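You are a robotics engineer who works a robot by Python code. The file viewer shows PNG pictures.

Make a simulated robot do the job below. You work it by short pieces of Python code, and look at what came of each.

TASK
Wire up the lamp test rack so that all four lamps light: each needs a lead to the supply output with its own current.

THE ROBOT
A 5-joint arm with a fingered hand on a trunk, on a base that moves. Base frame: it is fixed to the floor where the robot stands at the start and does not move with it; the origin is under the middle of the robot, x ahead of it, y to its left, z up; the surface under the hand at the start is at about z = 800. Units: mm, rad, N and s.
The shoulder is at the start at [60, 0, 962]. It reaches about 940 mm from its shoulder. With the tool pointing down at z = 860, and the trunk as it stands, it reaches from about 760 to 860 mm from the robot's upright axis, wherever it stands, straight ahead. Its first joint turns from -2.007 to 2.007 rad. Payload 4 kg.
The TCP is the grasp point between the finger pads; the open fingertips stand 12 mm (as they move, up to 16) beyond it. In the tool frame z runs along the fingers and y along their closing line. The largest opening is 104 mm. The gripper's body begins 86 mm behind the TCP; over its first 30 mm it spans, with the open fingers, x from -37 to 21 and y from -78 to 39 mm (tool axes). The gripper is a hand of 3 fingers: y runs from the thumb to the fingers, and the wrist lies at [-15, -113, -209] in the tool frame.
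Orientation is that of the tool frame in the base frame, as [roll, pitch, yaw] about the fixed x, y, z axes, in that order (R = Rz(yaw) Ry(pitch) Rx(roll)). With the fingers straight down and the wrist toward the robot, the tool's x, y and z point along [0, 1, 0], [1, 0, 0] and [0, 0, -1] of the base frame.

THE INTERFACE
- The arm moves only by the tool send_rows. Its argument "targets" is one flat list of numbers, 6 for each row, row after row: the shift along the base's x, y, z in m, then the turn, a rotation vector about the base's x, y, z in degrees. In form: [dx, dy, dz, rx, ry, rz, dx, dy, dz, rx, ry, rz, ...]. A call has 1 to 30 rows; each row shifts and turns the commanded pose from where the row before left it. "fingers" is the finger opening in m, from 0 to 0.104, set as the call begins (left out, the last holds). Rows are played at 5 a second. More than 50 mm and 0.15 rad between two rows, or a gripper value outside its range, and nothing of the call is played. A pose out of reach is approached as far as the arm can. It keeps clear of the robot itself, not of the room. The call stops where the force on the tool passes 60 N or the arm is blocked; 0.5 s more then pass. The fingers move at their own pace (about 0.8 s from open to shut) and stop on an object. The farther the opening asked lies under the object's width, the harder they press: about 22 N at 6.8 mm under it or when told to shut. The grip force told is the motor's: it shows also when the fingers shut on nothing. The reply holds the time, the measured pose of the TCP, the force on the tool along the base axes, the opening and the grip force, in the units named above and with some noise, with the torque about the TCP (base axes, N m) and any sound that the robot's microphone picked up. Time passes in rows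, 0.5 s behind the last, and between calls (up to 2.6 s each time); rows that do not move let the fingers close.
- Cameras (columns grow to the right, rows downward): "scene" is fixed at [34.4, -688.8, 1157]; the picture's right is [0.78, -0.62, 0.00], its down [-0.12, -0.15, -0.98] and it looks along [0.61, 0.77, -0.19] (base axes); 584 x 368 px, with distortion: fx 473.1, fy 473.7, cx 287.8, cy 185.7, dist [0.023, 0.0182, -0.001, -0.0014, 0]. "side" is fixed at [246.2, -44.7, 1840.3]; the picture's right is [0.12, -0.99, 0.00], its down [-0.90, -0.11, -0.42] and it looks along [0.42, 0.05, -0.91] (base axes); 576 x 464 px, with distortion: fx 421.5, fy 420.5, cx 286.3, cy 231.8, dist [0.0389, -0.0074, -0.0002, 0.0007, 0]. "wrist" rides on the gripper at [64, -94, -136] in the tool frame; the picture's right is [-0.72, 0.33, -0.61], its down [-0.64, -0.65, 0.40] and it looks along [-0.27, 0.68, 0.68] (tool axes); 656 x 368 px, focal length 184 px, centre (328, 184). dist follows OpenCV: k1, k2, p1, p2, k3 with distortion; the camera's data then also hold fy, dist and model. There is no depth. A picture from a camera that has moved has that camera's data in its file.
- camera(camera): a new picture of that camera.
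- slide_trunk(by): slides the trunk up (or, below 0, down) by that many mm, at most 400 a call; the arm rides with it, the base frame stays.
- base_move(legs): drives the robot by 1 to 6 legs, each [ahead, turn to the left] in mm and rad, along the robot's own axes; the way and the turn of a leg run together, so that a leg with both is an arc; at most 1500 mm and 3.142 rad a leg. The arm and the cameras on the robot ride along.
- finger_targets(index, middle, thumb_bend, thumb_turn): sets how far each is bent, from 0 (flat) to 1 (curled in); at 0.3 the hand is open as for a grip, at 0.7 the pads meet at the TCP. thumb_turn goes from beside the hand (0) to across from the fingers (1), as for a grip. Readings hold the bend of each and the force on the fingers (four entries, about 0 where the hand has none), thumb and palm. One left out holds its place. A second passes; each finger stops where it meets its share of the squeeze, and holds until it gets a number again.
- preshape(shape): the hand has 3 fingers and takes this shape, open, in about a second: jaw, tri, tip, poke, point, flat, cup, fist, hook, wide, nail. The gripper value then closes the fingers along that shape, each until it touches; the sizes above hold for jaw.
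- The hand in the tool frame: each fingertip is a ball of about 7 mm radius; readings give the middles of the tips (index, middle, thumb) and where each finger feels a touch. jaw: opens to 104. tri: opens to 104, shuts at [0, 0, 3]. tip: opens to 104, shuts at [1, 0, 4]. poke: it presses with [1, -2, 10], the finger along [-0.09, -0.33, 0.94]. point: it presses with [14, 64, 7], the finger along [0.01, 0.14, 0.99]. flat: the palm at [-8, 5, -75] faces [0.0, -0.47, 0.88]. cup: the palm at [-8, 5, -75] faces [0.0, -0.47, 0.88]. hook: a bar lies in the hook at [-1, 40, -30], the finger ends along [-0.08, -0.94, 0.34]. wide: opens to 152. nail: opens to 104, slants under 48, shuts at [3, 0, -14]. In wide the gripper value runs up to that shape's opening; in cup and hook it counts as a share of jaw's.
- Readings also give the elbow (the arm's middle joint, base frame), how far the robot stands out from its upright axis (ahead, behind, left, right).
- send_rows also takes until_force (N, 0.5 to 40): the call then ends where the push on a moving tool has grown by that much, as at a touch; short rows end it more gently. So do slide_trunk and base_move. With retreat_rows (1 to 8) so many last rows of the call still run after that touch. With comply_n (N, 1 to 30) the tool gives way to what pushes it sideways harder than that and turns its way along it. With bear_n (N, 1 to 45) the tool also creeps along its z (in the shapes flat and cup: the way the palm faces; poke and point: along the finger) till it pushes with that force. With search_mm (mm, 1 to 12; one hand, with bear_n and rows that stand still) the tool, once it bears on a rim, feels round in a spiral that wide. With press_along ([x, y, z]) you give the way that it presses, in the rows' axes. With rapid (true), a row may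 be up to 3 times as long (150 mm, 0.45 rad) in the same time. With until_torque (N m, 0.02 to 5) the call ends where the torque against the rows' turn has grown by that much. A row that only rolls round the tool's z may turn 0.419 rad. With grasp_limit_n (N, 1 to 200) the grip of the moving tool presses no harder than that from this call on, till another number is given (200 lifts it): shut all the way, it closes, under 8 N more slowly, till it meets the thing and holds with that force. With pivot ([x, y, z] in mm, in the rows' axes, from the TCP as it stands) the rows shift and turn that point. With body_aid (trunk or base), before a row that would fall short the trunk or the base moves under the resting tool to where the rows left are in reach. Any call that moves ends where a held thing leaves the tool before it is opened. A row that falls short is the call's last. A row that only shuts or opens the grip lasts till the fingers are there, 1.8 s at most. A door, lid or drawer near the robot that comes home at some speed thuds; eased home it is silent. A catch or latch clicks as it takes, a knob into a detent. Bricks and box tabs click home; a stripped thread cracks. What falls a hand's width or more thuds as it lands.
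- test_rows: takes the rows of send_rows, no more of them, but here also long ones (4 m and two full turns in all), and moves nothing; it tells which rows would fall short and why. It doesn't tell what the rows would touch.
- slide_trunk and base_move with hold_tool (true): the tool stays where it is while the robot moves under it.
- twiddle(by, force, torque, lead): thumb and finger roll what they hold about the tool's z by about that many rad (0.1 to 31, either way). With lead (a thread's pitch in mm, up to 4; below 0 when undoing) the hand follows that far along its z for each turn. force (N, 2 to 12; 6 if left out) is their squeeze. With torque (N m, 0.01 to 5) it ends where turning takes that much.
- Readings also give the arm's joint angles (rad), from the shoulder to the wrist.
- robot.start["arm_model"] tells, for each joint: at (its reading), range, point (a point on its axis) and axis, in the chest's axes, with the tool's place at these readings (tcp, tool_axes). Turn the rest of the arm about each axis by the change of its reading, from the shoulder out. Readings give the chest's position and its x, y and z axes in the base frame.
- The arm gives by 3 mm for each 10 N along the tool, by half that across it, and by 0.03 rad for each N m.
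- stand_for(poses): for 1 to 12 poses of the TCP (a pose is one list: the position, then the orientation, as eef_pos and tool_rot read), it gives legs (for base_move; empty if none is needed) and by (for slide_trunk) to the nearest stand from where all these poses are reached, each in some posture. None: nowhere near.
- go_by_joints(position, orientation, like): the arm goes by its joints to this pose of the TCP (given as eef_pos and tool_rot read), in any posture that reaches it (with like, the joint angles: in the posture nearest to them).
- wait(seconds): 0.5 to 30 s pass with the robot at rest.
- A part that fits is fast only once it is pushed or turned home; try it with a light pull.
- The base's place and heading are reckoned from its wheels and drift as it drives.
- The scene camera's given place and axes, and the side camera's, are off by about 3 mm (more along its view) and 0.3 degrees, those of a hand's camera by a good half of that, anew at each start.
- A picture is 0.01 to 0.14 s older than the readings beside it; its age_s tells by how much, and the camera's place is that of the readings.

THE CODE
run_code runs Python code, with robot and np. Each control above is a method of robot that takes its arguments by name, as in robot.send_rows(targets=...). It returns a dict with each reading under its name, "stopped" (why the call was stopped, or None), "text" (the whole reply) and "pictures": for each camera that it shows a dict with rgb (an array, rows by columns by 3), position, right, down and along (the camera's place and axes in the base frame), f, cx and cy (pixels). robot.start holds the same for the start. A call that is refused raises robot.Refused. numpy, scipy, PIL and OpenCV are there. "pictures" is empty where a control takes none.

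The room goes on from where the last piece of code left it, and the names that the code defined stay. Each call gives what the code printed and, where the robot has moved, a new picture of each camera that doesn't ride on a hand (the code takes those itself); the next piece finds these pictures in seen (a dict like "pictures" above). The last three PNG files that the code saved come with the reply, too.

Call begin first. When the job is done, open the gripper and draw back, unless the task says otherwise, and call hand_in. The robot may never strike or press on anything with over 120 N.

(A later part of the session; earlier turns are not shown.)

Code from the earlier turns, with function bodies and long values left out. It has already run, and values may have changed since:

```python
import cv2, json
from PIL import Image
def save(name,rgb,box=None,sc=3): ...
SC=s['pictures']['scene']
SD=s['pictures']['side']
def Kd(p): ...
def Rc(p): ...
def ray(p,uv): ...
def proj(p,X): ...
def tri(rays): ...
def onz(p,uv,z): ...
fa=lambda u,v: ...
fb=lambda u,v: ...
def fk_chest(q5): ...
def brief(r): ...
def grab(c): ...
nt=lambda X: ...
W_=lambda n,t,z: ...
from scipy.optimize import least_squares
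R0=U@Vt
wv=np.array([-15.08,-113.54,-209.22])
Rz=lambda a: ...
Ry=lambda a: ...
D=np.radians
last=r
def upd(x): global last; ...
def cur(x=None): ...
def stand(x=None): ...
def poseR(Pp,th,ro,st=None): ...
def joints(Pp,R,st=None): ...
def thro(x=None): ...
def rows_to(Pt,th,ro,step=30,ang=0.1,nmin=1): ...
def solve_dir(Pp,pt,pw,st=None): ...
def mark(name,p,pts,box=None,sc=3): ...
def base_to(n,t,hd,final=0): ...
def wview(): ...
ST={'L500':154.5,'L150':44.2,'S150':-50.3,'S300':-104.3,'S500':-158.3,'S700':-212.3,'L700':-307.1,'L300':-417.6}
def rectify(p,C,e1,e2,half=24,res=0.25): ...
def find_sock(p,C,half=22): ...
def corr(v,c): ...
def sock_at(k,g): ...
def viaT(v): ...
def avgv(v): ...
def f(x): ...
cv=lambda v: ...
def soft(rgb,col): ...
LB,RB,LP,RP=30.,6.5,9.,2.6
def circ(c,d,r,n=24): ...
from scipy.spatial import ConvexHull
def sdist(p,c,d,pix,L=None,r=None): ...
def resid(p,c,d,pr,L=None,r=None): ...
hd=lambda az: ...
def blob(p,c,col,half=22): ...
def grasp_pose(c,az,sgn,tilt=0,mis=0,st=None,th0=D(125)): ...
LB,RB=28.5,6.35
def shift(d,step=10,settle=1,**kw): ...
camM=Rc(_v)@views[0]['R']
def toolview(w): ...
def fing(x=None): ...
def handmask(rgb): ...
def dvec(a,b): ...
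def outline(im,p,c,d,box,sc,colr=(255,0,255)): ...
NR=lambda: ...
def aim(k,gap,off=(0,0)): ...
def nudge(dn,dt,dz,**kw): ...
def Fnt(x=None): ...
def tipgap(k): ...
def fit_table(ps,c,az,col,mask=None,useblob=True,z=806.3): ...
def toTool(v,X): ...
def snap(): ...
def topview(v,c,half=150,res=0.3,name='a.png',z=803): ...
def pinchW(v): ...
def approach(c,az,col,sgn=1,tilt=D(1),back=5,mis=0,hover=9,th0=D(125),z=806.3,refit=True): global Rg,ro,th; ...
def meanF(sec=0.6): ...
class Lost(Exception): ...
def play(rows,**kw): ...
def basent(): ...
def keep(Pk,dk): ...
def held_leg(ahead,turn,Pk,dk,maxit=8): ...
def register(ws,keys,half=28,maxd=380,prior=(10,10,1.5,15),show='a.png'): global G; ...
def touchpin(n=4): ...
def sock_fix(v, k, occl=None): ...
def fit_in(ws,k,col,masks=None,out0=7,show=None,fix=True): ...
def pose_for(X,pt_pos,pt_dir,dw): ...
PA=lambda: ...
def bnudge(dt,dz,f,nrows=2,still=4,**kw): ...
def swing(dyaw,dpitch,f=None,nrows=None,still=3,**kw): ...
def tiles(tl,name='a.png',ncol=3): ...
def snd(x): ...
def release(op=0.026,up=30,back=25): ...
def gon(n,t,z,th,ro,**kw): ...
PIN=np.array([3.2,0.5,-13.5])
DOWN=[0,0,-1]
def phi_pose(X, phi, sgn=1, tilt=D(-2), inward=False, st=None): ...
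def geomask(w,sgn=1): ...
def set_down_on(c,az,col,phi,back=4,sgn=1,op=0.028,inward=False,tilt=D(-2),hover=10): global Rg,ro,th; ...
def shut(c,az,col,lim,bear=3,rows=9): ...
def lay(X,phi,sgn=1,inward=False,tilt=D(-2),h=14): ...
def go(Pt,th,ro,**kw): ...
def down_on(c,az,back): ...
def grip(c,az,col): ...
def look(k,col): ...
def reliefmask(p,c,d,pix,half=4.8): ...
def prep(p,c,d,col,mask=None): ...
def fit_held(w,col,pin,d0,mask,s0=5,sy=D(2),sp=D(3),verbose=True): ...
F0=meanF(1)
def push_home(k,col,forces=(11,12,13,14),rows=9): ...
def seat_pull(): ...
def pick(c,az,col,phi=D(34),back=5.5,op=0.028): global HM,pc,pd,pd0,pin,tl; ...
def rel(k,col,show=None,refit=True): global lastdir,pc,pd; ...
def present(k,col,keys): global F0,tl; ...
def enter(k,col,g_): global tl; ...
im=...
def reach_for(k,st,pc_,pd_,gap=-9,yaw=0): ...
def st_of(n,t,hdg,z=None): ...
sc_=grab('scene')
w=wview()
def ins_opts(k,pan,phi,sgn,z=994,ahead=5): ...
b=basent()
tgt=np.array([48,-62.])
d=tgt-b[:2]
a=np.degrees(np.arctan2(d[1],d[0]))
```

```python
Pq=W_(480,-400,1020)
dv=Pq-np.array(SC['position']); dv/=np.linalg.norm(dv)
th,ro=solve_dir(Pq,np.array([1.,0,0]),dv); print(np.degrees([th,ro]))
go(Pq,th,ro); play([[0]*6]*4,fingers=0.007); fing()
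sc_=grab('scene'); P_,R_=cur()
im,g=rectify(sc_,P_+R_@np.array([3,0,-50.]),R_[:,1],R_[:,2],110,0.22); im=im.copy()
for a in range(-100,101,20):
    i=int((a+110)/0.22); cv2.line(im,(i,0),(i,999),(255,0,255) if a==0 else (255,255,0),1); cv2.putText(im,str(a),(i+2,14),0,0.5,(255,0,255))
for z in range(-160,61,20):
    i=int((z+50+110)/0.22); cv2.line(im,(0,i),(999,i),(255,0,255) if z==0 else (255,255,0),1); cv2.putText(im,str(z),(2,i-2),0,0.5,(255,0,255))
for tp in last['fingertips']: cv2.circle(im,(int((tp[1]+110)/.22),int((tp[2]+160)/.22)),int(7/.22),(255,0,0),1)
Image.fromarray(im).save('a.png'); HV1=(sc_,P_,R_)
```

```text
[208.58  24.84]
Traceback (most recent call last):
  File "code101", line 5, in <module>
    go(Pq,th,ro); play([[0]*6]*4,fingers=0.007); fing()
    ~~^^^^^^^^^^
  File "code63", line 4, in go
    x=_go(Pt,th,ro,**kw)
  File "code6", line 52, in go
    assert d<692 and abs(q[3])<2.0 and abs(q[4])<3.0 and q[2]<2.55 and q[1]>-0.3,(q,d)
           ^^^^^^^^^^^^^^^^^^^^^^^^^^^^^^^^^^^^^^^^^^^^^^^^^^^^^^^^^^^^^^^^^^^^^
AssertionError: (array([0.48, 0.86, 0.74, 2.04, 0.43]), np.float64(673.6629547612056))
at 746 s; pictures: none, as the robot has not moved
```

```python
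Pq=W_(560,-340,1060)
dv=Pq-np.array(SC['position']); dv/=np.linalg.norm(dv)
best=max(((abs(poseR(Pq,D(t),D(r))[:,0]@dv),t,r) for t in range(120,186,5) for r in range(-170,171,5))); print(best)
go(Pq,D(best[1]),D(best[2])); play([[0]*6]*4,fingers=0.007); fing()
def profile(name='a.png'):
    sc_=grab('scene'); P_,R_=cur()
    im,g=rectify(sc_,P_+R_@np.array([3,0,-50.]),R_[:,1],R_[:,2],110,0.22); im=im.copy()
    for a in range(-100,101,20):
        i=int((a+110)/0.22); cv2.line(im,(i,0),(i,999),(255,0,255) if a==0 else (255,255,0),1); cv2.putText(im,str(a),(i+2,14),0,0.5,(255,0,255))
    for z in range(-160,61,20):
        i=int((z+50+110)/0.22); cv2.line(im,(0,i),(999,i),(255,0,255) if z==0 else (255,255,0),1); cv2.putText(im,str(z),(2,i-2),0,0.5,(255,0,255))
    for tp in last['fingertips']: cv2.circle(im,(int((tp[1]+110)/.22),int((tp[2]+160)/.22)),int(7/.22),(255,0,0),1)
    Image.fromarray(im).save(name); return sc_,P_,R_
HV1=profile(); print(HV1[2].T@dv)
```

```text
(np.float64(0.9969983103984762), 185, -140)
go err [0.27 0.   0.8 ] [0.07 0.08] F [0.4, 0.0, -0.9]
open 7.6 grip 0.0 ff [0.0, 0.1, 0.0, 0.1, 0.1, 0.0] tips [[3.1, 10.1, -13.8], [-8.4, -2.8, -47.2], [3.4, -11.4, -14.3]] touch None F [-0.7, 0.1, -0.6] Tq [0.0, 0.01, 0.0]
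[-1.    0.07  0.04]
at 756 s; pictures: scene, side, a.png
```

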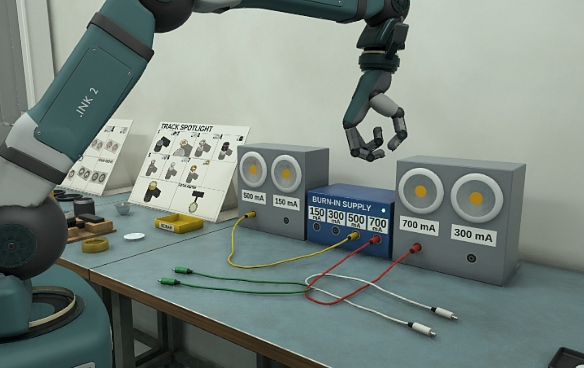

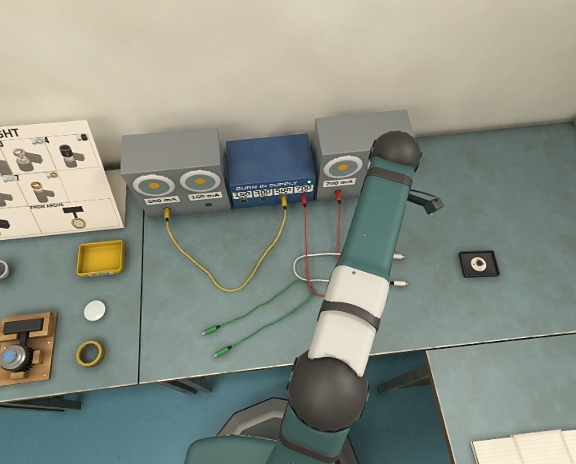

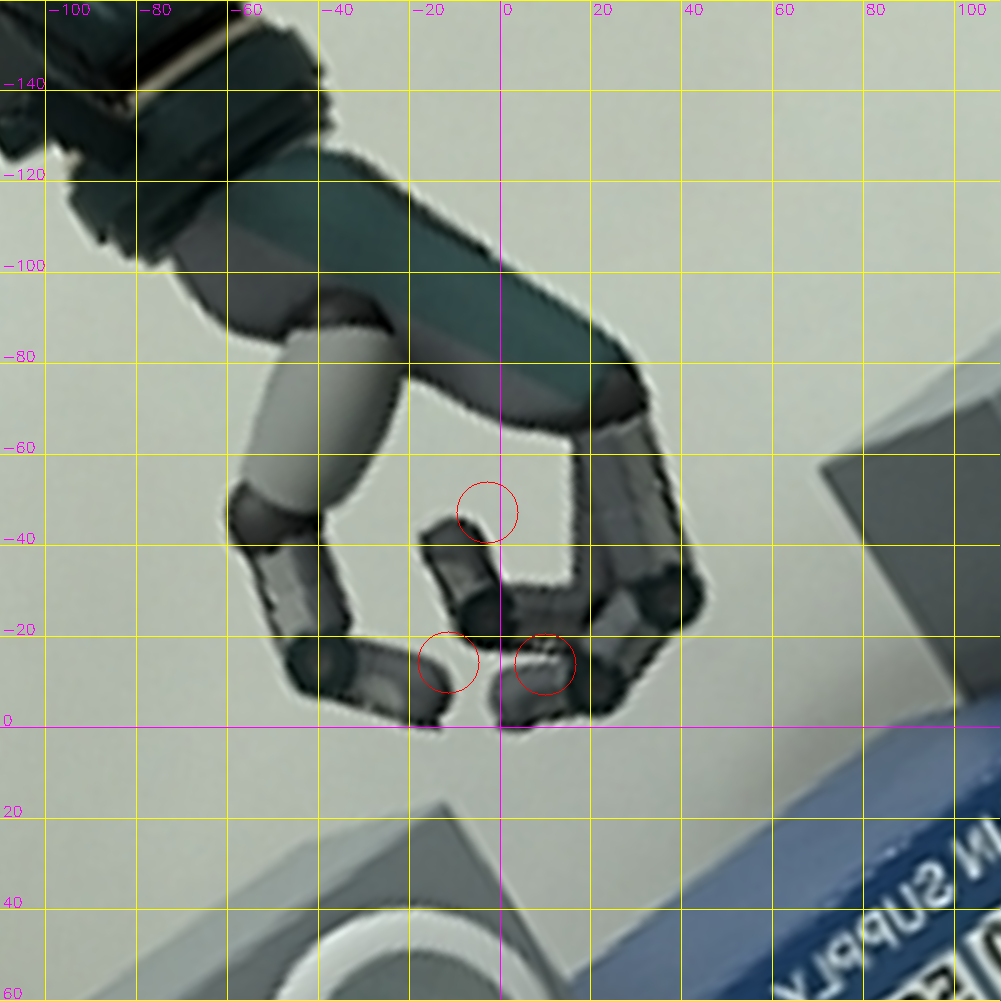

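```python
play([[0]*6]*2,fingers=0.026)
gon(640,-330,960,140,-30); gon(680,-370,900,128,-25,settle=2); w1=wview()
gon(680,-120,940,128,0,settle=2); w2=wview()
G=np.array([0,0,4.2,0.])
register([w1,w2],['L300','S300','S150','L150'],half=34)
Image.fromarray(np.vstack([mark(None,cv(w1),[sock_at(k,G) for k in ST],None,1.6),mark(None,cv(w2),[sock_at(k,G) for k in ST],None,1.6)])).save('b.png')
```

```text
go err [-0.19  0.83 -1.9 ] [ 0.15 -0.02] F [0.7, 0.1, -0.1]
go err [ 2.69 -0.5  -0.8 ] [-0.29 -0.32] F [-1.4, 0.9, -0.2]
go err [-2.44 -0.11  0.5 ] [-0.    0.29] F [-0.1, -0.5, -0.6]
G [-13.22   1.68   3.84   7.82] n 4 res [-0.   0.  -0.1 -0.1  0.1  0.  -0.   0. ]
at 767 s; pictures: scene, side, a.png, b.png
```

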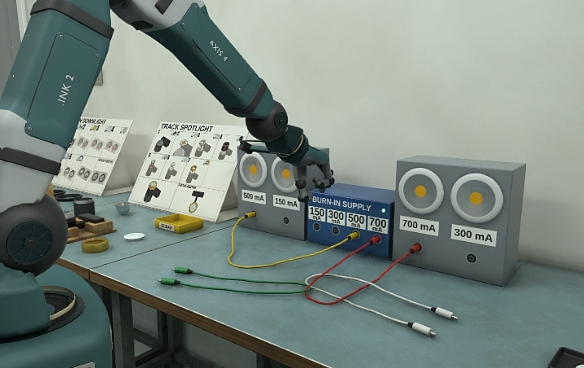

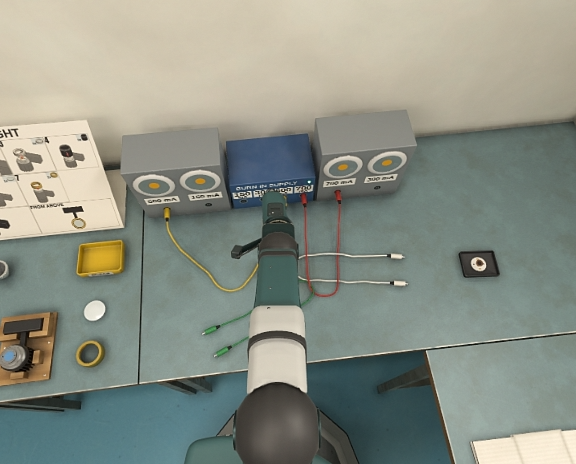

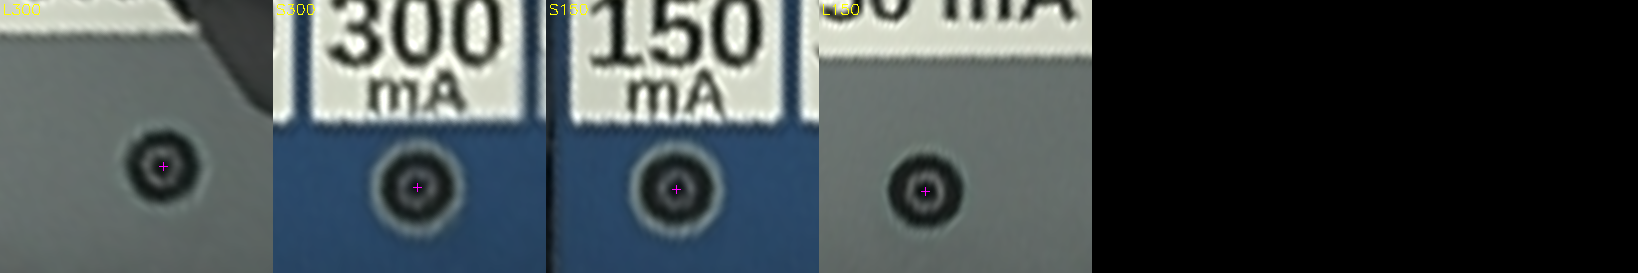

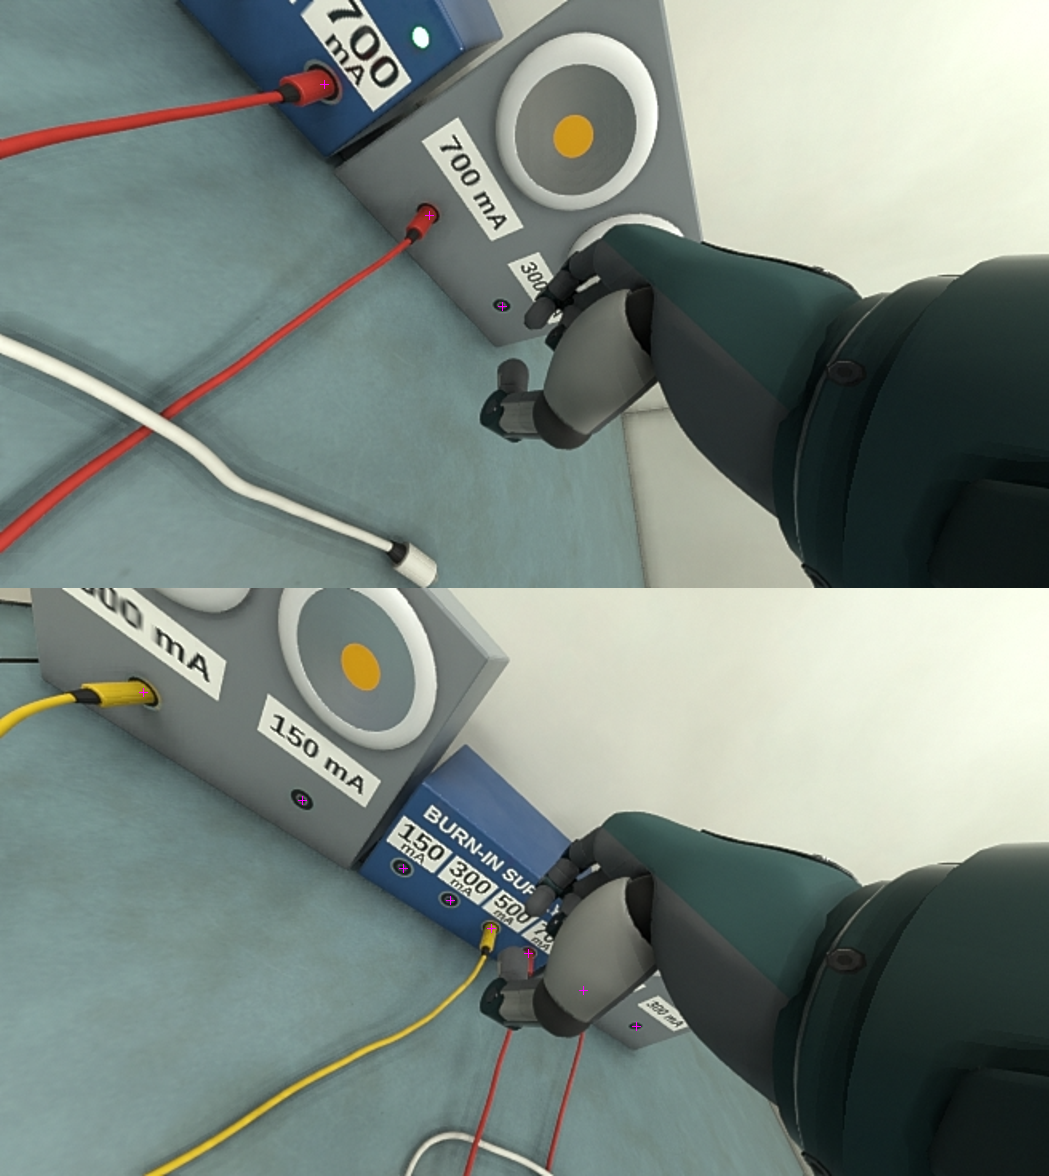

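```python
def T2O(X):
    # true (fixed camera) frame -> odometry frame
    C=W_(795.6,-100,0); Y=Rz(G[3]/1000)@(np.array(X,float)-C)+W_(795.6+G[0],-100+G[1],0); return Y
def O2T(X):
    C=W_(795.6,-100,0); return Rz(-G[3]/1000)@(np.array(X,float)-W_(795.6+G[0],-100+G[1],0))+C
def fixed(name):
    p=dict(SC if name=='scene' else SD); p['rgb']=grab(name)['rgb']; return p
print(np.array(SC['position'])-grab('scene')['position'], np.array(SD['position'])-grab('side')['position'])
sd_=fixed('side'); sc_=fixed('scene')
cW2,aW2=fit_table([sd_,sc_],W_(530,-425,806),D(-103),'W'); cW1,aW1=fit_table([sd_,sc_],W_(590,-435,806),D(-103),'W')
c,az=T2O(cW2),aW2
Pg,th,ro,Rg,azh=phi_pose(c-4*hd(az),D(26),-1); print(np.degrees([th,ro,azh]),joints(Pg,Rg))
go(Pg+[0,0,110],th,ro); go(Pg+[0,0,40],th,ro,settle=2)
w=wview(); v=cv(w); mark('a.png',v,[c,pinchW(v),T2O(cW1)],None,2)
```

```text
[0. 0. 0.] [0. 0. 0.]
W n,t,z [ 529.42 -424.28  806.3 ] az -99.8 rms 0.276
W n,t,z [ 603.19 -433.34  806.3 ] az -104.1 rms 0.285
[134.14 -37.63 -99.64] (array([ 0.41,  0.5 ,  2.11, -0.27, -0.66]), np.float64(406.85866345649254), np.float64(2.341128838978256))
go err [0.95 1.75 0.54] [0.05 0.04] F [-0.1, -0.4, -0.2]
go err [ 0.15 -1.55 -1.76] [ 0.05 -0.19] F [0.0, -0.4, -0.5]
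at 772 s; pictures: scene, side, a.png
```

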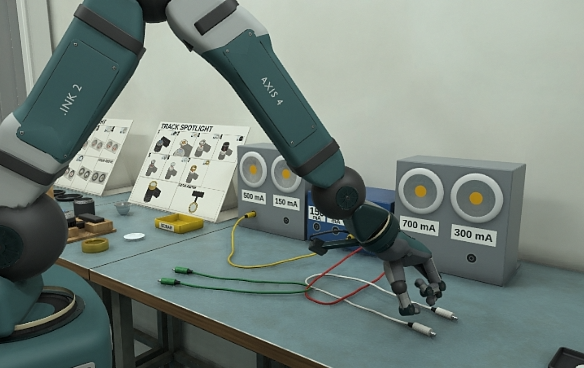

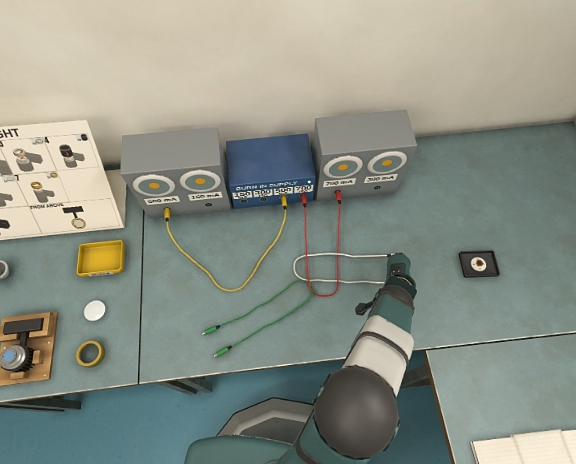

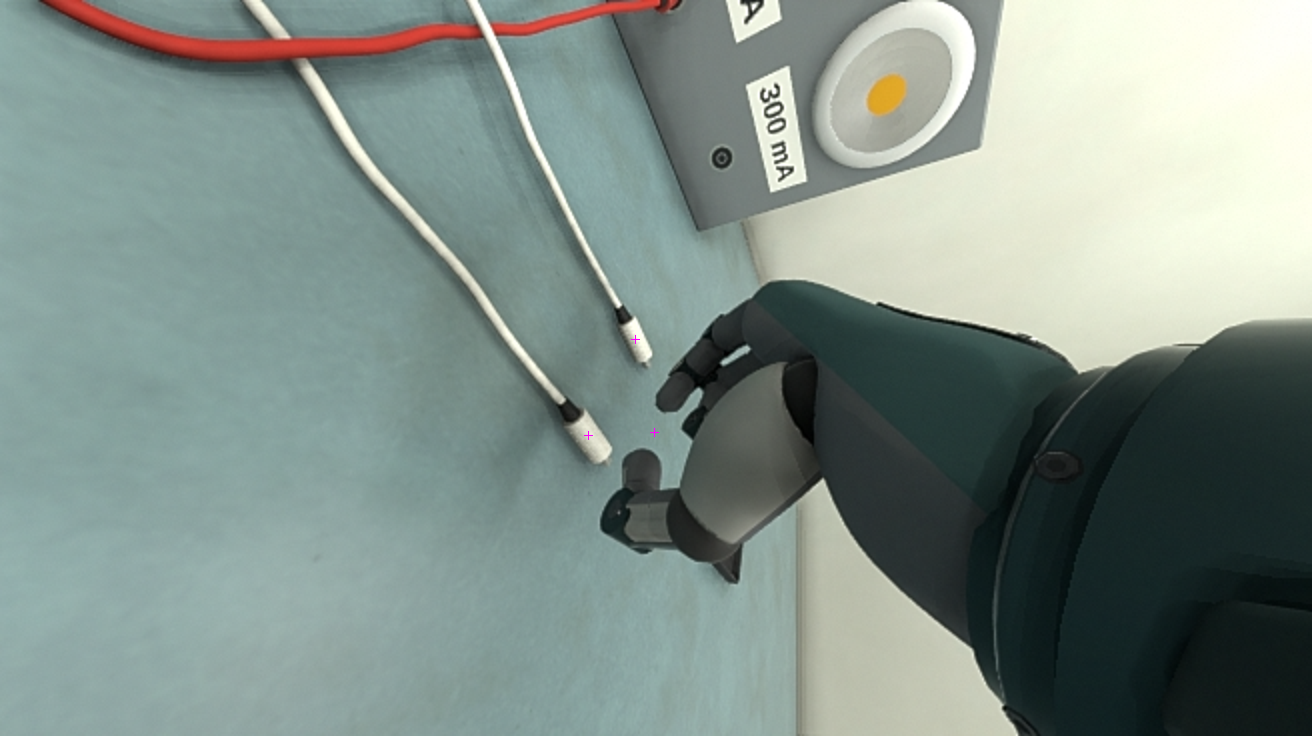

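```python
c,az=fit_table([v],c,az,'W',None,False)
u=proj(v,c)[0].astype(int); box=(u[0]-30,u[1]-30,u[0]+30,u[1]+30)
a=w['rgb'][box[1]:box[3],box[0]:box[2]].astype(float)
ch=(a[...,1]-a[...,0])/(a.sum(2)+30)
print(w['rgb'][u[1],u[0]-14:u[0]+15:2].T); print(ch[30,16:45:2].round(3))
t1=outline(mark(None,v,[],box,9),v,c,hd(az),box,9)
t2=np.repeat(cv2.resize(np.clip(1-ch/0.08,0,1)*255,(540,540),interpolation=cv2.INTER_NEAREST).astype(np.uint8)[...,None],3,2)
t3=np.repeat(cv2.resize(soft(a,'W')*255,(540,540),interpolation=cv2.INTER_NEAREST).astype(np.uint8)[...,None],3,2)
tiles([t1,t2,t3])
```

```text
W n,t,z [ 519.58 -426.    806.3 ] az -99.3 rms 0.242
[[ 78  73  70 106 157 176 206 230 231 213 210 107 106 114 117]
 [ 93  87  79 110 158 177 207 230 231 213 212 119 126 136 139]
 [ 92  86  75  98 144 161 190 213 213 194 195 112 124 133 136]]
[0.05 0.05 0.04 0.01 0.   0.   0.   0.   0.   0.   0.   0.03 0.05 0.05 0.05]
at 772 s; pictures: a.png
```

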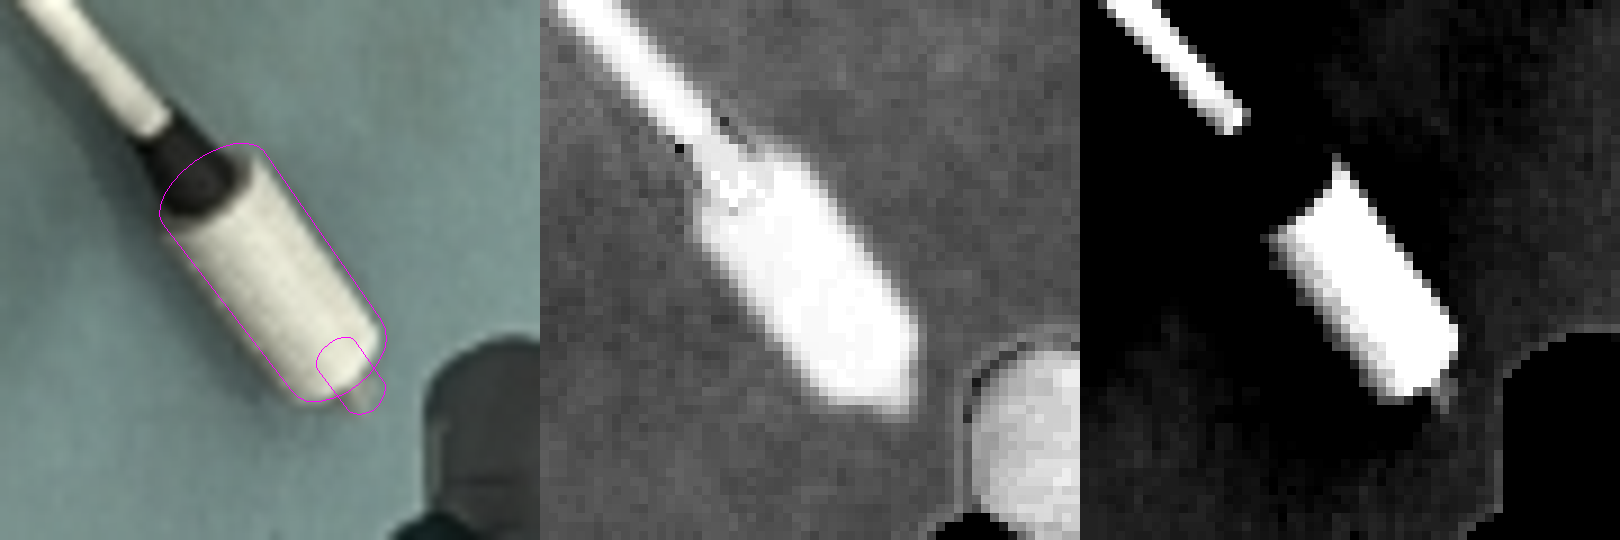

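```python
_soft0=soft
def soft(rgb,col):
    if col=='Wc':
        a=rgb.astype(np.float32); ch=(a[...,1]-a[...,0])/(a.sum(2)+30); return np.clip((0.047-ch)/0.045,0,1)
    return _soft0(rgb,col)
def pinmask(p,c,d,shape=(368,656)):
    m=np.zeros(shape,np.uint8); pts=np.vstack([circ(c+d*LB/2,d,RP+1.2),circ(c+d*(LB/2+LP),d,RP+1.2)]); uv=proj(p,pts)
    cv2.fillPoly(m,[np.round(uv[ConvexHull(uv).vertices]-.5).astype(np.int32)],1); return m>0
c,az=fit_table([v],c,az,'Wc',pinmask(v,c,hd(az))|geomask(w),False)
X=c-4.5*hd(az); Pg,th,ro,Rg,azh=phi_pose(X,D(26),-1); print(np.degrees(azh))
go(Pg+[0,0,12],th,ro,step=10,settle=2)
w=wview(); v=cv(w); c,az=fit_table([v],c,az,'Wc',pinmask(v,c,hd(az))|geomask(w),False)
tl=[outline(mark(None,v,[pinchW(v)],(290,180,365,250),6.6),v,c,hd(az),(290,180),6.6)]
down_on(c,az,4.5)
w=wview(); v=cv(w); tl.append(outline(mark(None,v,[pinchW(v)],(290,180,365,250),6.6),v,c,hd(az),(290,180),6.6))
sc_=fixed('scene'); u=proj(sc_,O2T(c))[0].astype(int); box=(u[0]-38,u[1]-45,u[0]+37,u[1]+25); tl.append(outline(mark(None,sc_,[],box,6.6),sc_,O2T(c),hd(az),box,6.6))
tiles(tl)
```

```text
Wc n,t,z [ 518.64 -425.31  806.3 ] az -99.5 rms 0.072
-99.64432182864482
go err [ 1.25 -0.01  1.74] [ 0.05 -0.07] F [-0.2, 0.5, 1.0]
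Wc n,t,z [ 519.31 -427.04  806.3 ] az -99.3 rms 0.076
centre by [  0.54  -0.23 -13.41]
STOP stopped in row 11: the force on the tool changed by as much as was asked; the commanded po
open 25.9 grip 0.0 ff [0.1, 0.1, 0.0, 0.1, 0.7, 0.0] tips [[2.1, 20.1, -14.0], [-8.4, -2.8, -47.2], [1.9, -21.4, -15.2]] touch [None, None, [7.2, -23.1, -7.5]] F [-1.0, 0.2, 0.6] Tq [-0.01, 0.04, 0.05]
pinch z 806.3
at 776 s; pictures: scene, side, a.png
```

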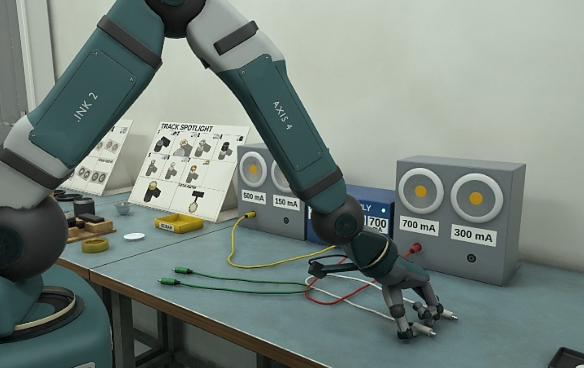

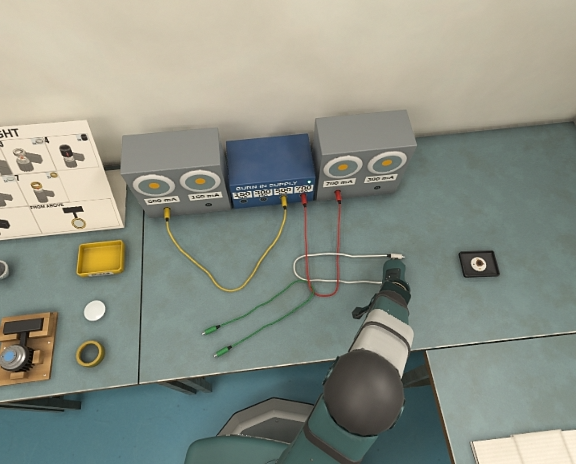

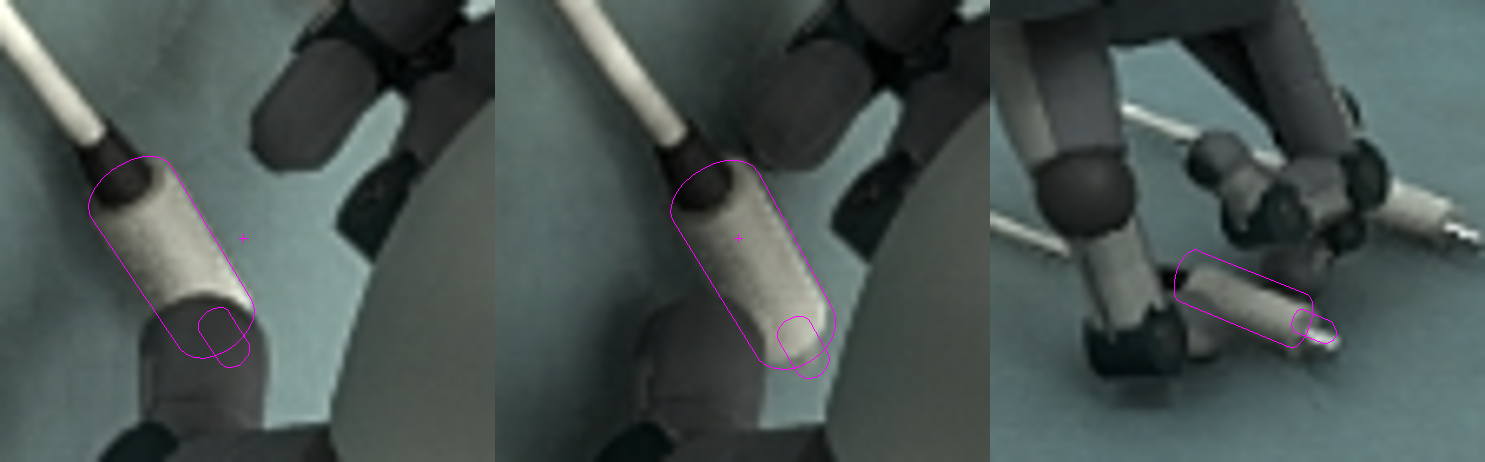

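```python
tl=[]; BX=(300,185,360,250); SCX=8
def shot(extra=None):
    w=wview(); v=cv(w); im=mark(None,v,[pinchW(v)],BX,SCX)
    tl.append(im); return w,v
x=play([[0]*6]*9,bear_n=3,press_along=DOWN,fingers=0.0,grasp_limit_n=8); fing(); wa,va=shot(); outline(tl[-1],va,c,hd(az),BX,SCX); sa=fixed('scene')
x=play([[0]*6]*5,bear_n=3,press_along=DOWN,fingers=0.0,grasp_limit_n=200); fing(); wb,vb=shot(); outline(tl[-1],vb,c,hd(az),BX,SCX); sb=fixed('scene')
shift([0,0,14],step=4); fing(); wc,vc=shot(); sc_=fixed('scene'); print(touchpin(3))
tiles(tl)
u=proj(sc_,O2T(c))[0].astype(int); box=(u[0]-30,u[1]-35,u[0]+30,u[1]+20)
tiles([mark(None,s,[],box,8) for s in (sa,sb,sc_)],'b.png')
```

```text
open 8.2 grip 8.1 ff [8.2, 0.1, 0.0, 0.0, 7.4, 0.0] tips [[3.5, 7.8, -14.1], [-8.2, -2.1, -57.7], [3.3, -15.6, -15.3]] touch [[2.6, 3.0, -10.3], None, [3.2, -9.5, -13.0]] F [-0.4, -1.4, 3.3] Tq [0.07, 0.0, 0.03]
open 4.6 grip 22.4 ff [22.6, 0.0, 0.0, 0.0, 21.9, 0.0] tips [[4.1, 7.7, -12.6], [-7.4, -1.5, -59.5], [3.9, -13.9, -13.8]] touch [[1.7, 3.5, -8.1], None, [1.1, -8.7, -9.1]] F [0.1, 0.0, 2.7] Tq [0.0, -0.01, -0.03]
open 4.0 grip 10.5 ff [12.1, 0.1, 0.0, 0.1, 11.8, 0.0] tips [[7.9, 6.8, -13.4], [-7.4, -1.5, -59.5], [2.0, -13.4, -15.9]] touch [[6.0, 2.7, -12.2], None, [3.7, -9.9, -12.6]] F [0.1, 0.3, 0.4] Tq [-0.02, -0.03, 0.02]
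[  5.25  -1.43 -11.13]
at 783 s; pictures: scene, side, a.png, b.png
```

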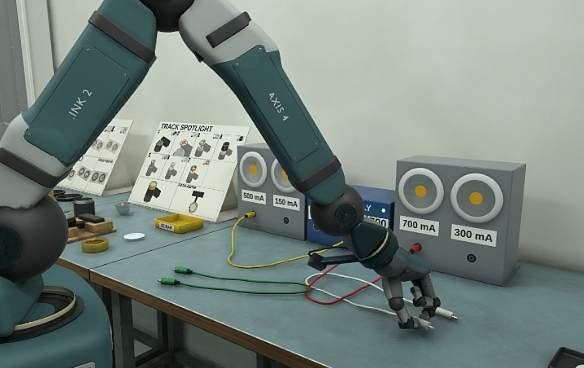

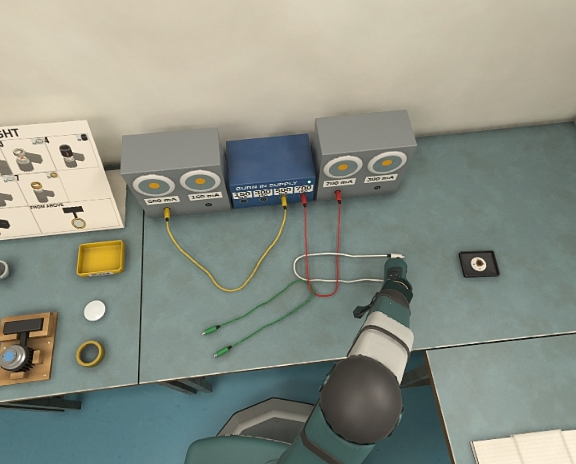

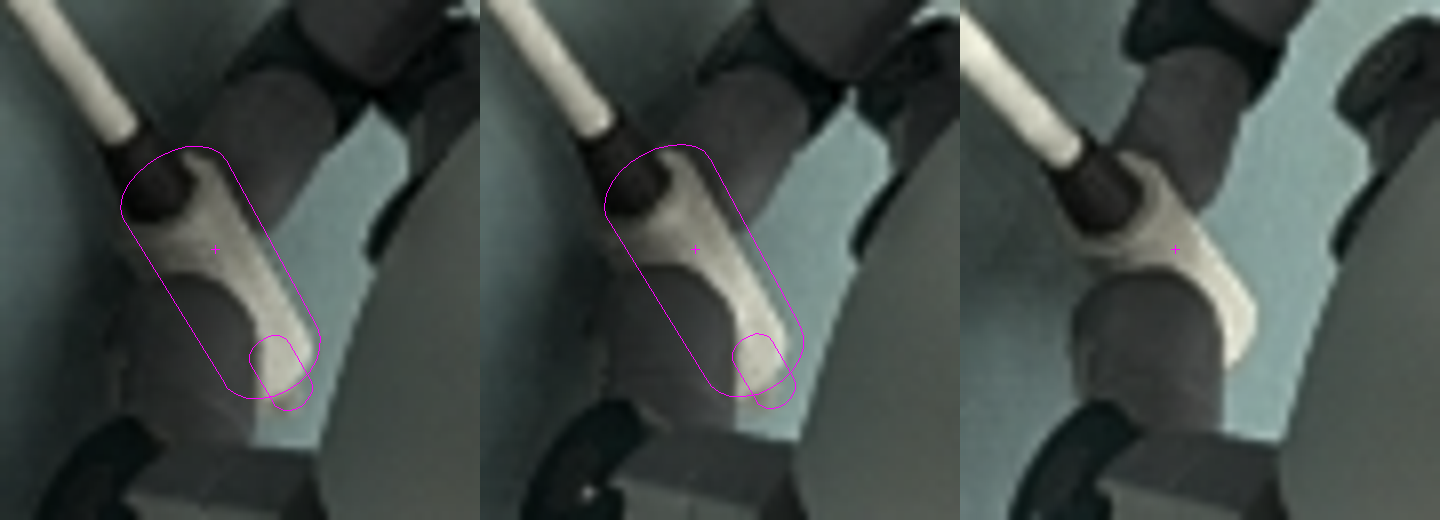

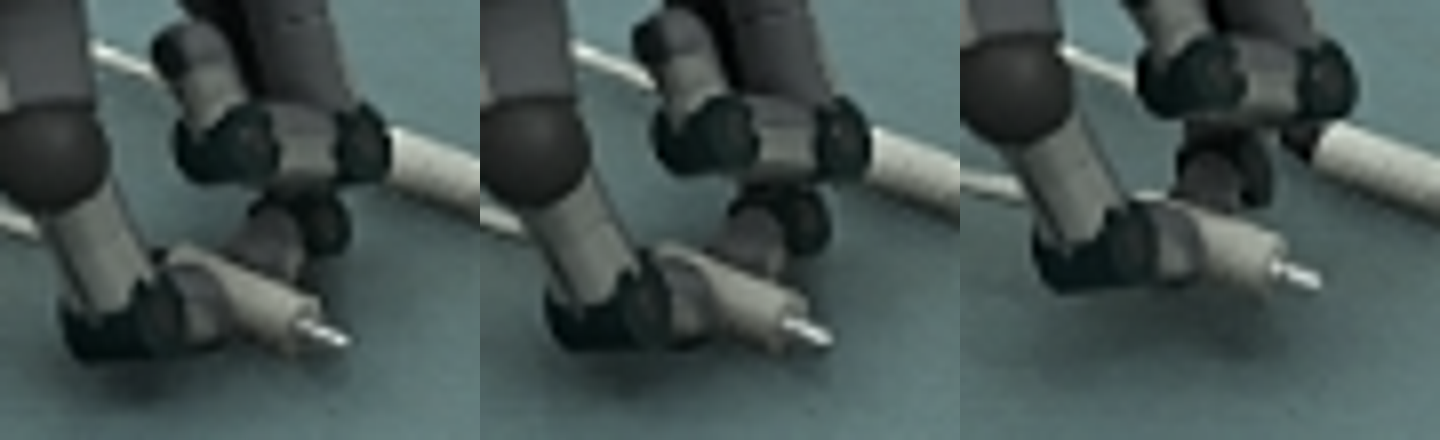

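```python
shift([0,0,-17],step=1.5,settle=0,until_force=2.5); fing()
play([[0]*6]*2,fingers=0.012); play([[0]*6]*3,fingers=0.026); shift([0,0,22],step=7,settle=2)
w=wview(); v=cv(w); c,az=fit_table([v],c,az,'Wc',pinmask(v,c,hd(az))|geomask(w),False)
tl=[outline(mark(None,v,[pinchW(v)],(285,180,345,245),8),v,c,hd(az),(285,180),8)]
down_on(c,az,4.5)
x=play([[0]*6]*9,bear_n=3,press_along=DOWN,fingers=0.0,grasp_limit_n=9); fing(); wa,va=shot(); outline(tl[-1],va,c,hd(az),BX,SCX); sa=fixed('scene')
shift([0,0,14],step=4); fing(); wc,vc=shot(); sc_=fixed('scene'); print(touchpin(3)); fing()
tiles(tl)
tiles([mark(None,s,[],box,8) for s in (sa,sc_)],'b.png')
```

```text
STOP stopped in row 11: the force on the tool changed by as much as was asked; the commanded po
open 3.4 grip 13.0 ff [16.1, 0.0, 0.0, 0.1, 16.5, 0.0] tips [[4.1, 8.2, -11.5], [-7.4, -1.5, -59.5], [3.0, -14.5, -13.9]] touch [[3.0, 3.1, -10.1], None, [3.2, -9.7, -11.7]] F [-0.2, -0.1, 1.4] Tq [0.02, 0.0, 0.02]
Wc n,t,z [ 519.23 -426.62  806.3 ] az -100.7 rms 0.077
centre by [ -0.68  -1.46 -24.99]
STOP stopped in row 19: the force on the tool changed by as much as was asked; the commanded po
open 25.8 grip 0.0 ff [0.0, 0.0, 0.0, 0.0, 0.9, 0.0] tips [[1.8, 21.1, -12.7], [-7.5, -4.1, -48.5], [1.7, -21.3, -14.8]] touch [None, None, [7.9, -18.4, -7.9]] F [-0.5, 0.1, 0.9] Tq [0.01, 0.03, 0.05]
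pinch z 806.4
open 7.6 grip 9.1 ff [10.2, 0.0, 0.1, 0.0, 8.5, 0.0] tips [[3.8, 10.6, -13.9], [-7.8, -3.1, -57.8], [2.9, -12.4, -14.7]] touch [[3.0, 5.0, -9.9], None, [2.7, -8.1, -12.2]] F [-0.3, 0.0, 2.8] Tq [0.03, 0.01, -0.03]
open 8.4 grip 4.1 ff [4.4, 0.0, 0.0, 0.1, 4.3, 0.0] tips [[3.2, 9.1, -13.8], [-8.1, -2.5, -55.9], [2.9, -12.4, -14.7]] touch [[3.4, 5.2, -12.1], None, [3.0, -7.6, -13.4]] F [-1.0, 0.4, 0.1] Tq [-0.01, 0.02, -0.01]
[  2.88   0.25 -11.97]
open 8.4 grip 3.6 ff [4.4, 0.0, 0.0, 0.0, 4.4, 0.0] tips [[3.2, 9.1, -13.8], [-8.1, -2.5, -55.9], [2.9, -12.4, -14.7]] touch [[3.5, 5.0, -12.6], None, [2.3, -8.7, -13.0]] F [0.4, -0.1, -0.3] Tq [-0.01, 0.04, 0.02]
at 799 s; pictures: scene, side, a.png, b.png
```

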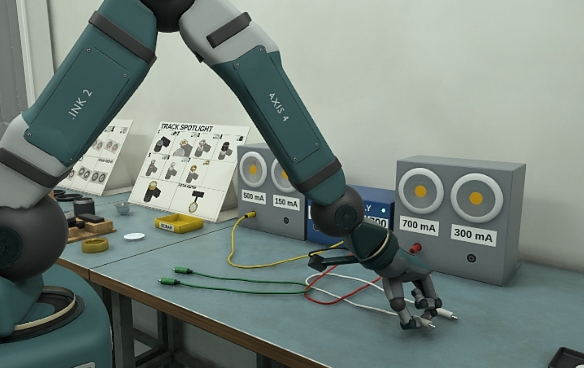

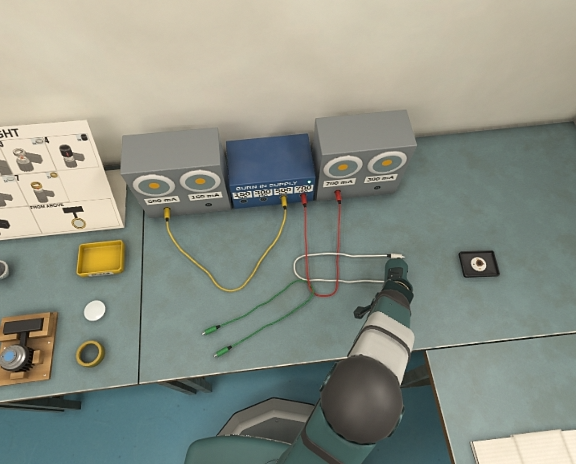

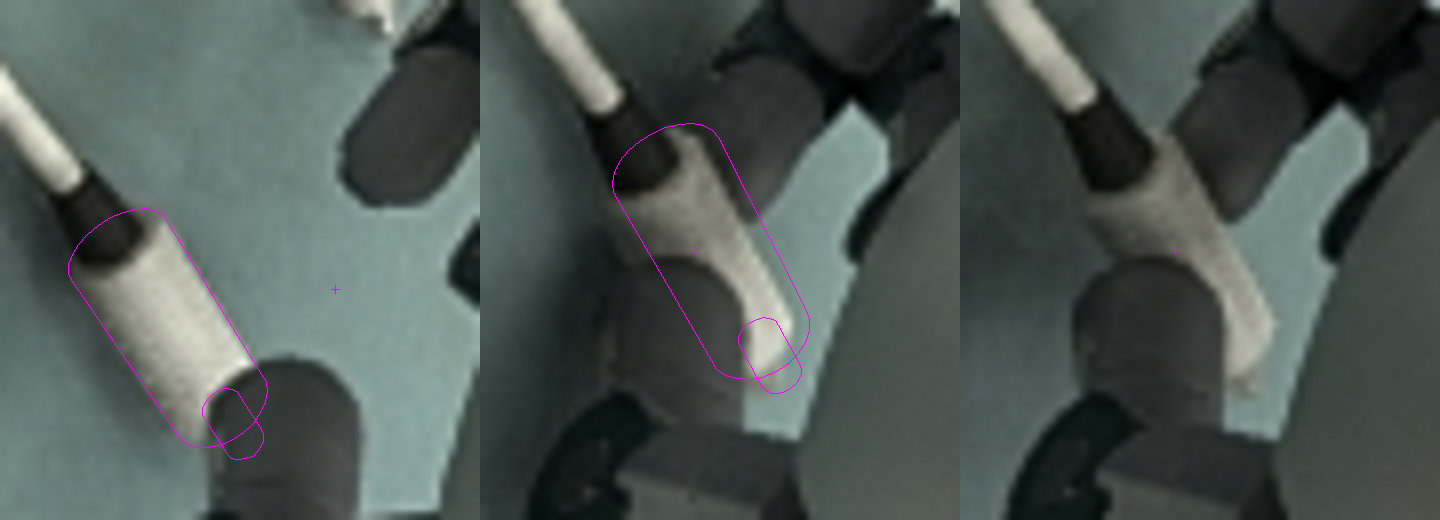

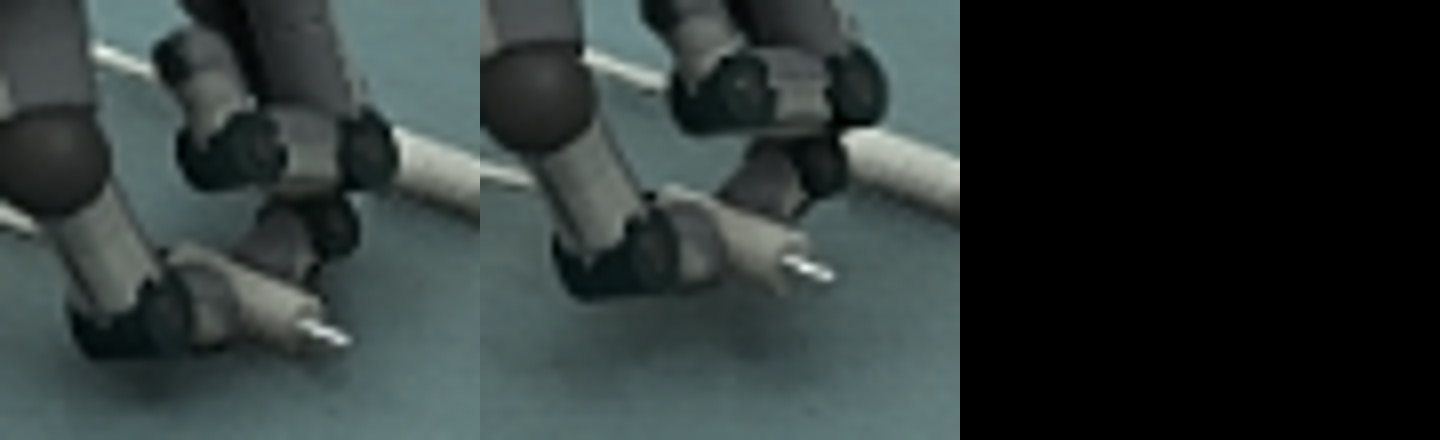

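```python
from scipy.ndimage import map_coordinates
SL=dict(r1=4.4,r2=2.8,L=10.0)
def contour(p,c,d,sl=None):
    sl=sl or SL; o=np.array(p['position'])-c; f=o-d*(o@d); f/=np.linalg.norm(f); e=np.cross(d,f); out=[]
    def add(P3,Pn,kind):
        uv=proj(p,P3); tg=np.gradient(uv,axis=0); tg/=np.linalg.norm(tg,axis=1)[:,None]; nn=np.c_[-tg[:,1],tg[:,0]]
        sg=np.sign(((proj(p,Pn)-uv)*nn).sum(1)); out.append((uv,nn*sg[:,None],kind))
    s=np.linspace(-LB/2+2,LB/2-2,14)[:,None]
    for sg in (1,-1):
        P3=c+d*s+sg*e*RB; add(P3,P3+sg*e,'b')
        q=np.linspace(0.5,0.95,4)[:,None] if o@d<0 else np.linspace(0.3,0.9,4)[:,None]
        P3=c-d*(LB/2+q*sl['L'])+sg*e*(sl['r1']+(sl['r2']-sl['r1'])*q); add(P3,P3+sg*e,'s')
    a=np.linspace(0.5,np.pi-0.5,9)[:,None]; rad=np.cos(a)*e+np.sin(a)*f
    P3=c+d*LB/2+rad*(RB-0.4); add(P3,P3+d,'b')
    P3=c-d*LB/2+rad*sl['r1']; add(P3,P3+d,'s')
    return np.vstack([o_[0] for o_ in out]),np.vstack([o_[1] for o_ in out]),np.concatenate([[o_[2]]*len(o_[0]) for o_ in out])
def feats(p,col):
    a=p['rgb'].astype(np.float32); L=np.log(a.mean(2)+20)
    fb=[L/0.45,soft(a,'Wc')] if col=='W' else [soft(a,col)*1.3]
    return dict(b=fb,s=[-L/0.6])
def edges(F,uv,nn,kind,mask,rng):
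    s=np.arange(-rng-1,rng+1.01,0.25); tg=np.c_[nn[:,1],-nn[:,0]]; off=np.zeros(len(uv)); wt=np.zeros(len(uv))
    for i in range(len(uv)):
        Q=uv[i]+s[:,None,None]*nn[i]+np.array([-.6,0,.6])[None,:,None]*tg[i]-0.5
        if mask is not None and map_coordinates(mask.astype(np.float32),[Q[4:-4,1,1][[len(s)//2-10,len(s)//2-4,len(s)//2+2]],Q[4:-4,1,0][[len(s)//2-10,len(s)//2-4,len(s)//2+2]]],order=1).max()>0.3: continue
        gs=[]
        for im in F[kind[i]]:
            pr=map_coordinates(im,[Q[...,1],Q[...,0]],order=1).mean(1); gs.append(pr[:-8]-pr[8:])
        g=np.clip(gs,0,None).sum(0); ss=s[4:-4]; gw=g*np.exp(-0.5*(ss/rng)**2); j=int(np.argmax(gw))
        k=(np.abs(ss-ss[j])<=1.25); ww=np.clip(g[k]-0.5*g[j],0,None)
        if g[j]<0.15 or j in (0,len(ss)-1): continue
        off[i]=(ww*ss[k]).sum()/ww.sum(); wt[i]=min(1,g[j]/0.9)
    return off,wt
def thumbmask(w):
    p=toolview(w); m=np.zeros((368,656),np.uint8); tp=w['tips'][2]+[0,1.0,0]
    for dy in (0,-5,-10,-15,-20):
        u=proj(p,tp+[0,dy,0.33*dy])[0]; cv2.circle(m,(int(round((u[0]-.5)*8)),int(round((u[1]-.5)*8))),int(9.8*8),1,-1,8,3)
    cv2.fillPoly(m,[np.array([[338,240],[341,228],[346,212],[356,192],[400,170],[400,280],[305,280],[305,238],[330,237]])],1)
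    return m>0
def efit(views,masks,col,par,x0,prior,sig=None,its=(2.5,2,1.5,1.5),info=None):
    # par(x,i)->(view,c,d[,sl]); prior(x)->residuals
    x=np.array(x0,float); Fs=[feats(v,col) for v in views]; sig=sig or [0.5]*len(views)
    for rng in its:
        obs=[]
        for i in range(len(views)):
            uv,nn,kind=contour(*par(x,i)); off,wt=edges(Fs[i],uv,nn,kind,masks[i],rng); obs.append((uv+nn*off[:,None],nn,wt))
        def f(x):
            return np.concatenate([((contour(*par(x,i))[0]-q)*nn).sum(1)*wt/sig[i] for i,(q,nn,wt) in enumerate(obs)]+[prior(x)])
        o=least_squares(f,x,loss='soft_l1',f_scale=1.5); x=o.x
    if info is not None: info['obs']=obs; info['rms']=np.sqrt((o.fun[:len(obs[0][2])]**2).sum()/(obs[0][2]**2).sum())*sig[0]; info['cov']=np.linalg.inv(o.jac.T@o.jac)
    return x
def eshow(v,c,d,ob,box,sc,mask=None,pts=()):
    im=mark(None,v,list(pts),box,sc)
    if mask is not None:
        mm=cv2.resize(mask[box[1]:box[3],box[0]:box[2]].astype(np.uint8),im.shape[1::-1],interpolation=cv2.INTER_NEAREST); cv2.drawContours(im,cv2.findContours(mm,cv2.RETR_LIST,cv2.CHAIN_APPROX_NONE)[0],-1,(60,60,255),1)
    outline(im,v,c,d,box,sc)
    for q,wt in zip(ob[0],ob[2]):
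        if wt>0: cv2.circle(im,tuple(np.round((q-box[:2])*sc).astype(int).tolist()),1+int(2.5*wt),(255,255,0),-1)
    return im
x=play([[0]*6]*4,fingers=0.0,grasp_limit_n=15); fing()
# calibrate the sleeve on the free plug seen before the grip (v), then test on the gripped views
inf={}; m0=thumbmask(w)
xs=efit([v],[m0],'W',lambda x,i:(v,np.r_[x[:2],806.3],hd(x[2]/57.3),dict(r1=x[3],r2=x[4],L=10)),[c[0],c[1],np.degrees(az),4.4,2.8],lambda x:(x[3:]-[4.4,2.8])/1,info=inf)
print(xs-[c[0],c[1],np.degrees(az),0,0],inf['rms'])
tl=[eshow(v,np.r_[xs[:2],806.3],hd(D(xs[2])),inf['obs'][0],(285,180,345,245),8,m0)]
m1=thumbmask(wa)
xa=efit([va],[m1],'W',lambda x,i:(va,np.r_[x[:2],806.3],hd(x[2]/57.3)),[c[0],c[1],np.degrees(az)],lambda x:np.zeros(0),info=inf)
print(xa-[c[0],c[1],np.degrees(az)],inf['rms']); ca=np.r_[xa[:2],806.3]
tl.append(eshow(va,ca,hd(D(xa[2])),inf['obs'][0],BX,8,m1)); pc0=toTool(va,ca); pd0=camM.T@Rc(va)@hd(D(xa[2])); print(pc0,pd0,pc0-pd0*((pc0-PIN)@pd0),(pc0-PIN)@pd0)
tiles(tl)
```

```text
open 7.3 grip 6.6 ff [6.7, 0.0, 0.0, 0.0, 6.7, 0.0] tips [[3.2, 9.1, -13.8], [-7.9, -3.4, -58.5], [2.9, -12.4, -14.7]] touch [[2.0, 5.0, -10.9], None, [1.7, -8.2, -12.4]] F [0.2, 0.3, 0.5] Tq [-0.02, -0.03, -0.01]
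[0.06 0.73 1.04 4.03 3.08] 0.3131387028635024
[-3.46  3.02  0.03] 0.23144101761052668
[  2.82  -0.35 -13.44] [-0.9  -0.02  0.44] [  3.16  -0.34 -13.61] 0.387764290062725
at 800 s; pictures: scene, side, a.png
```

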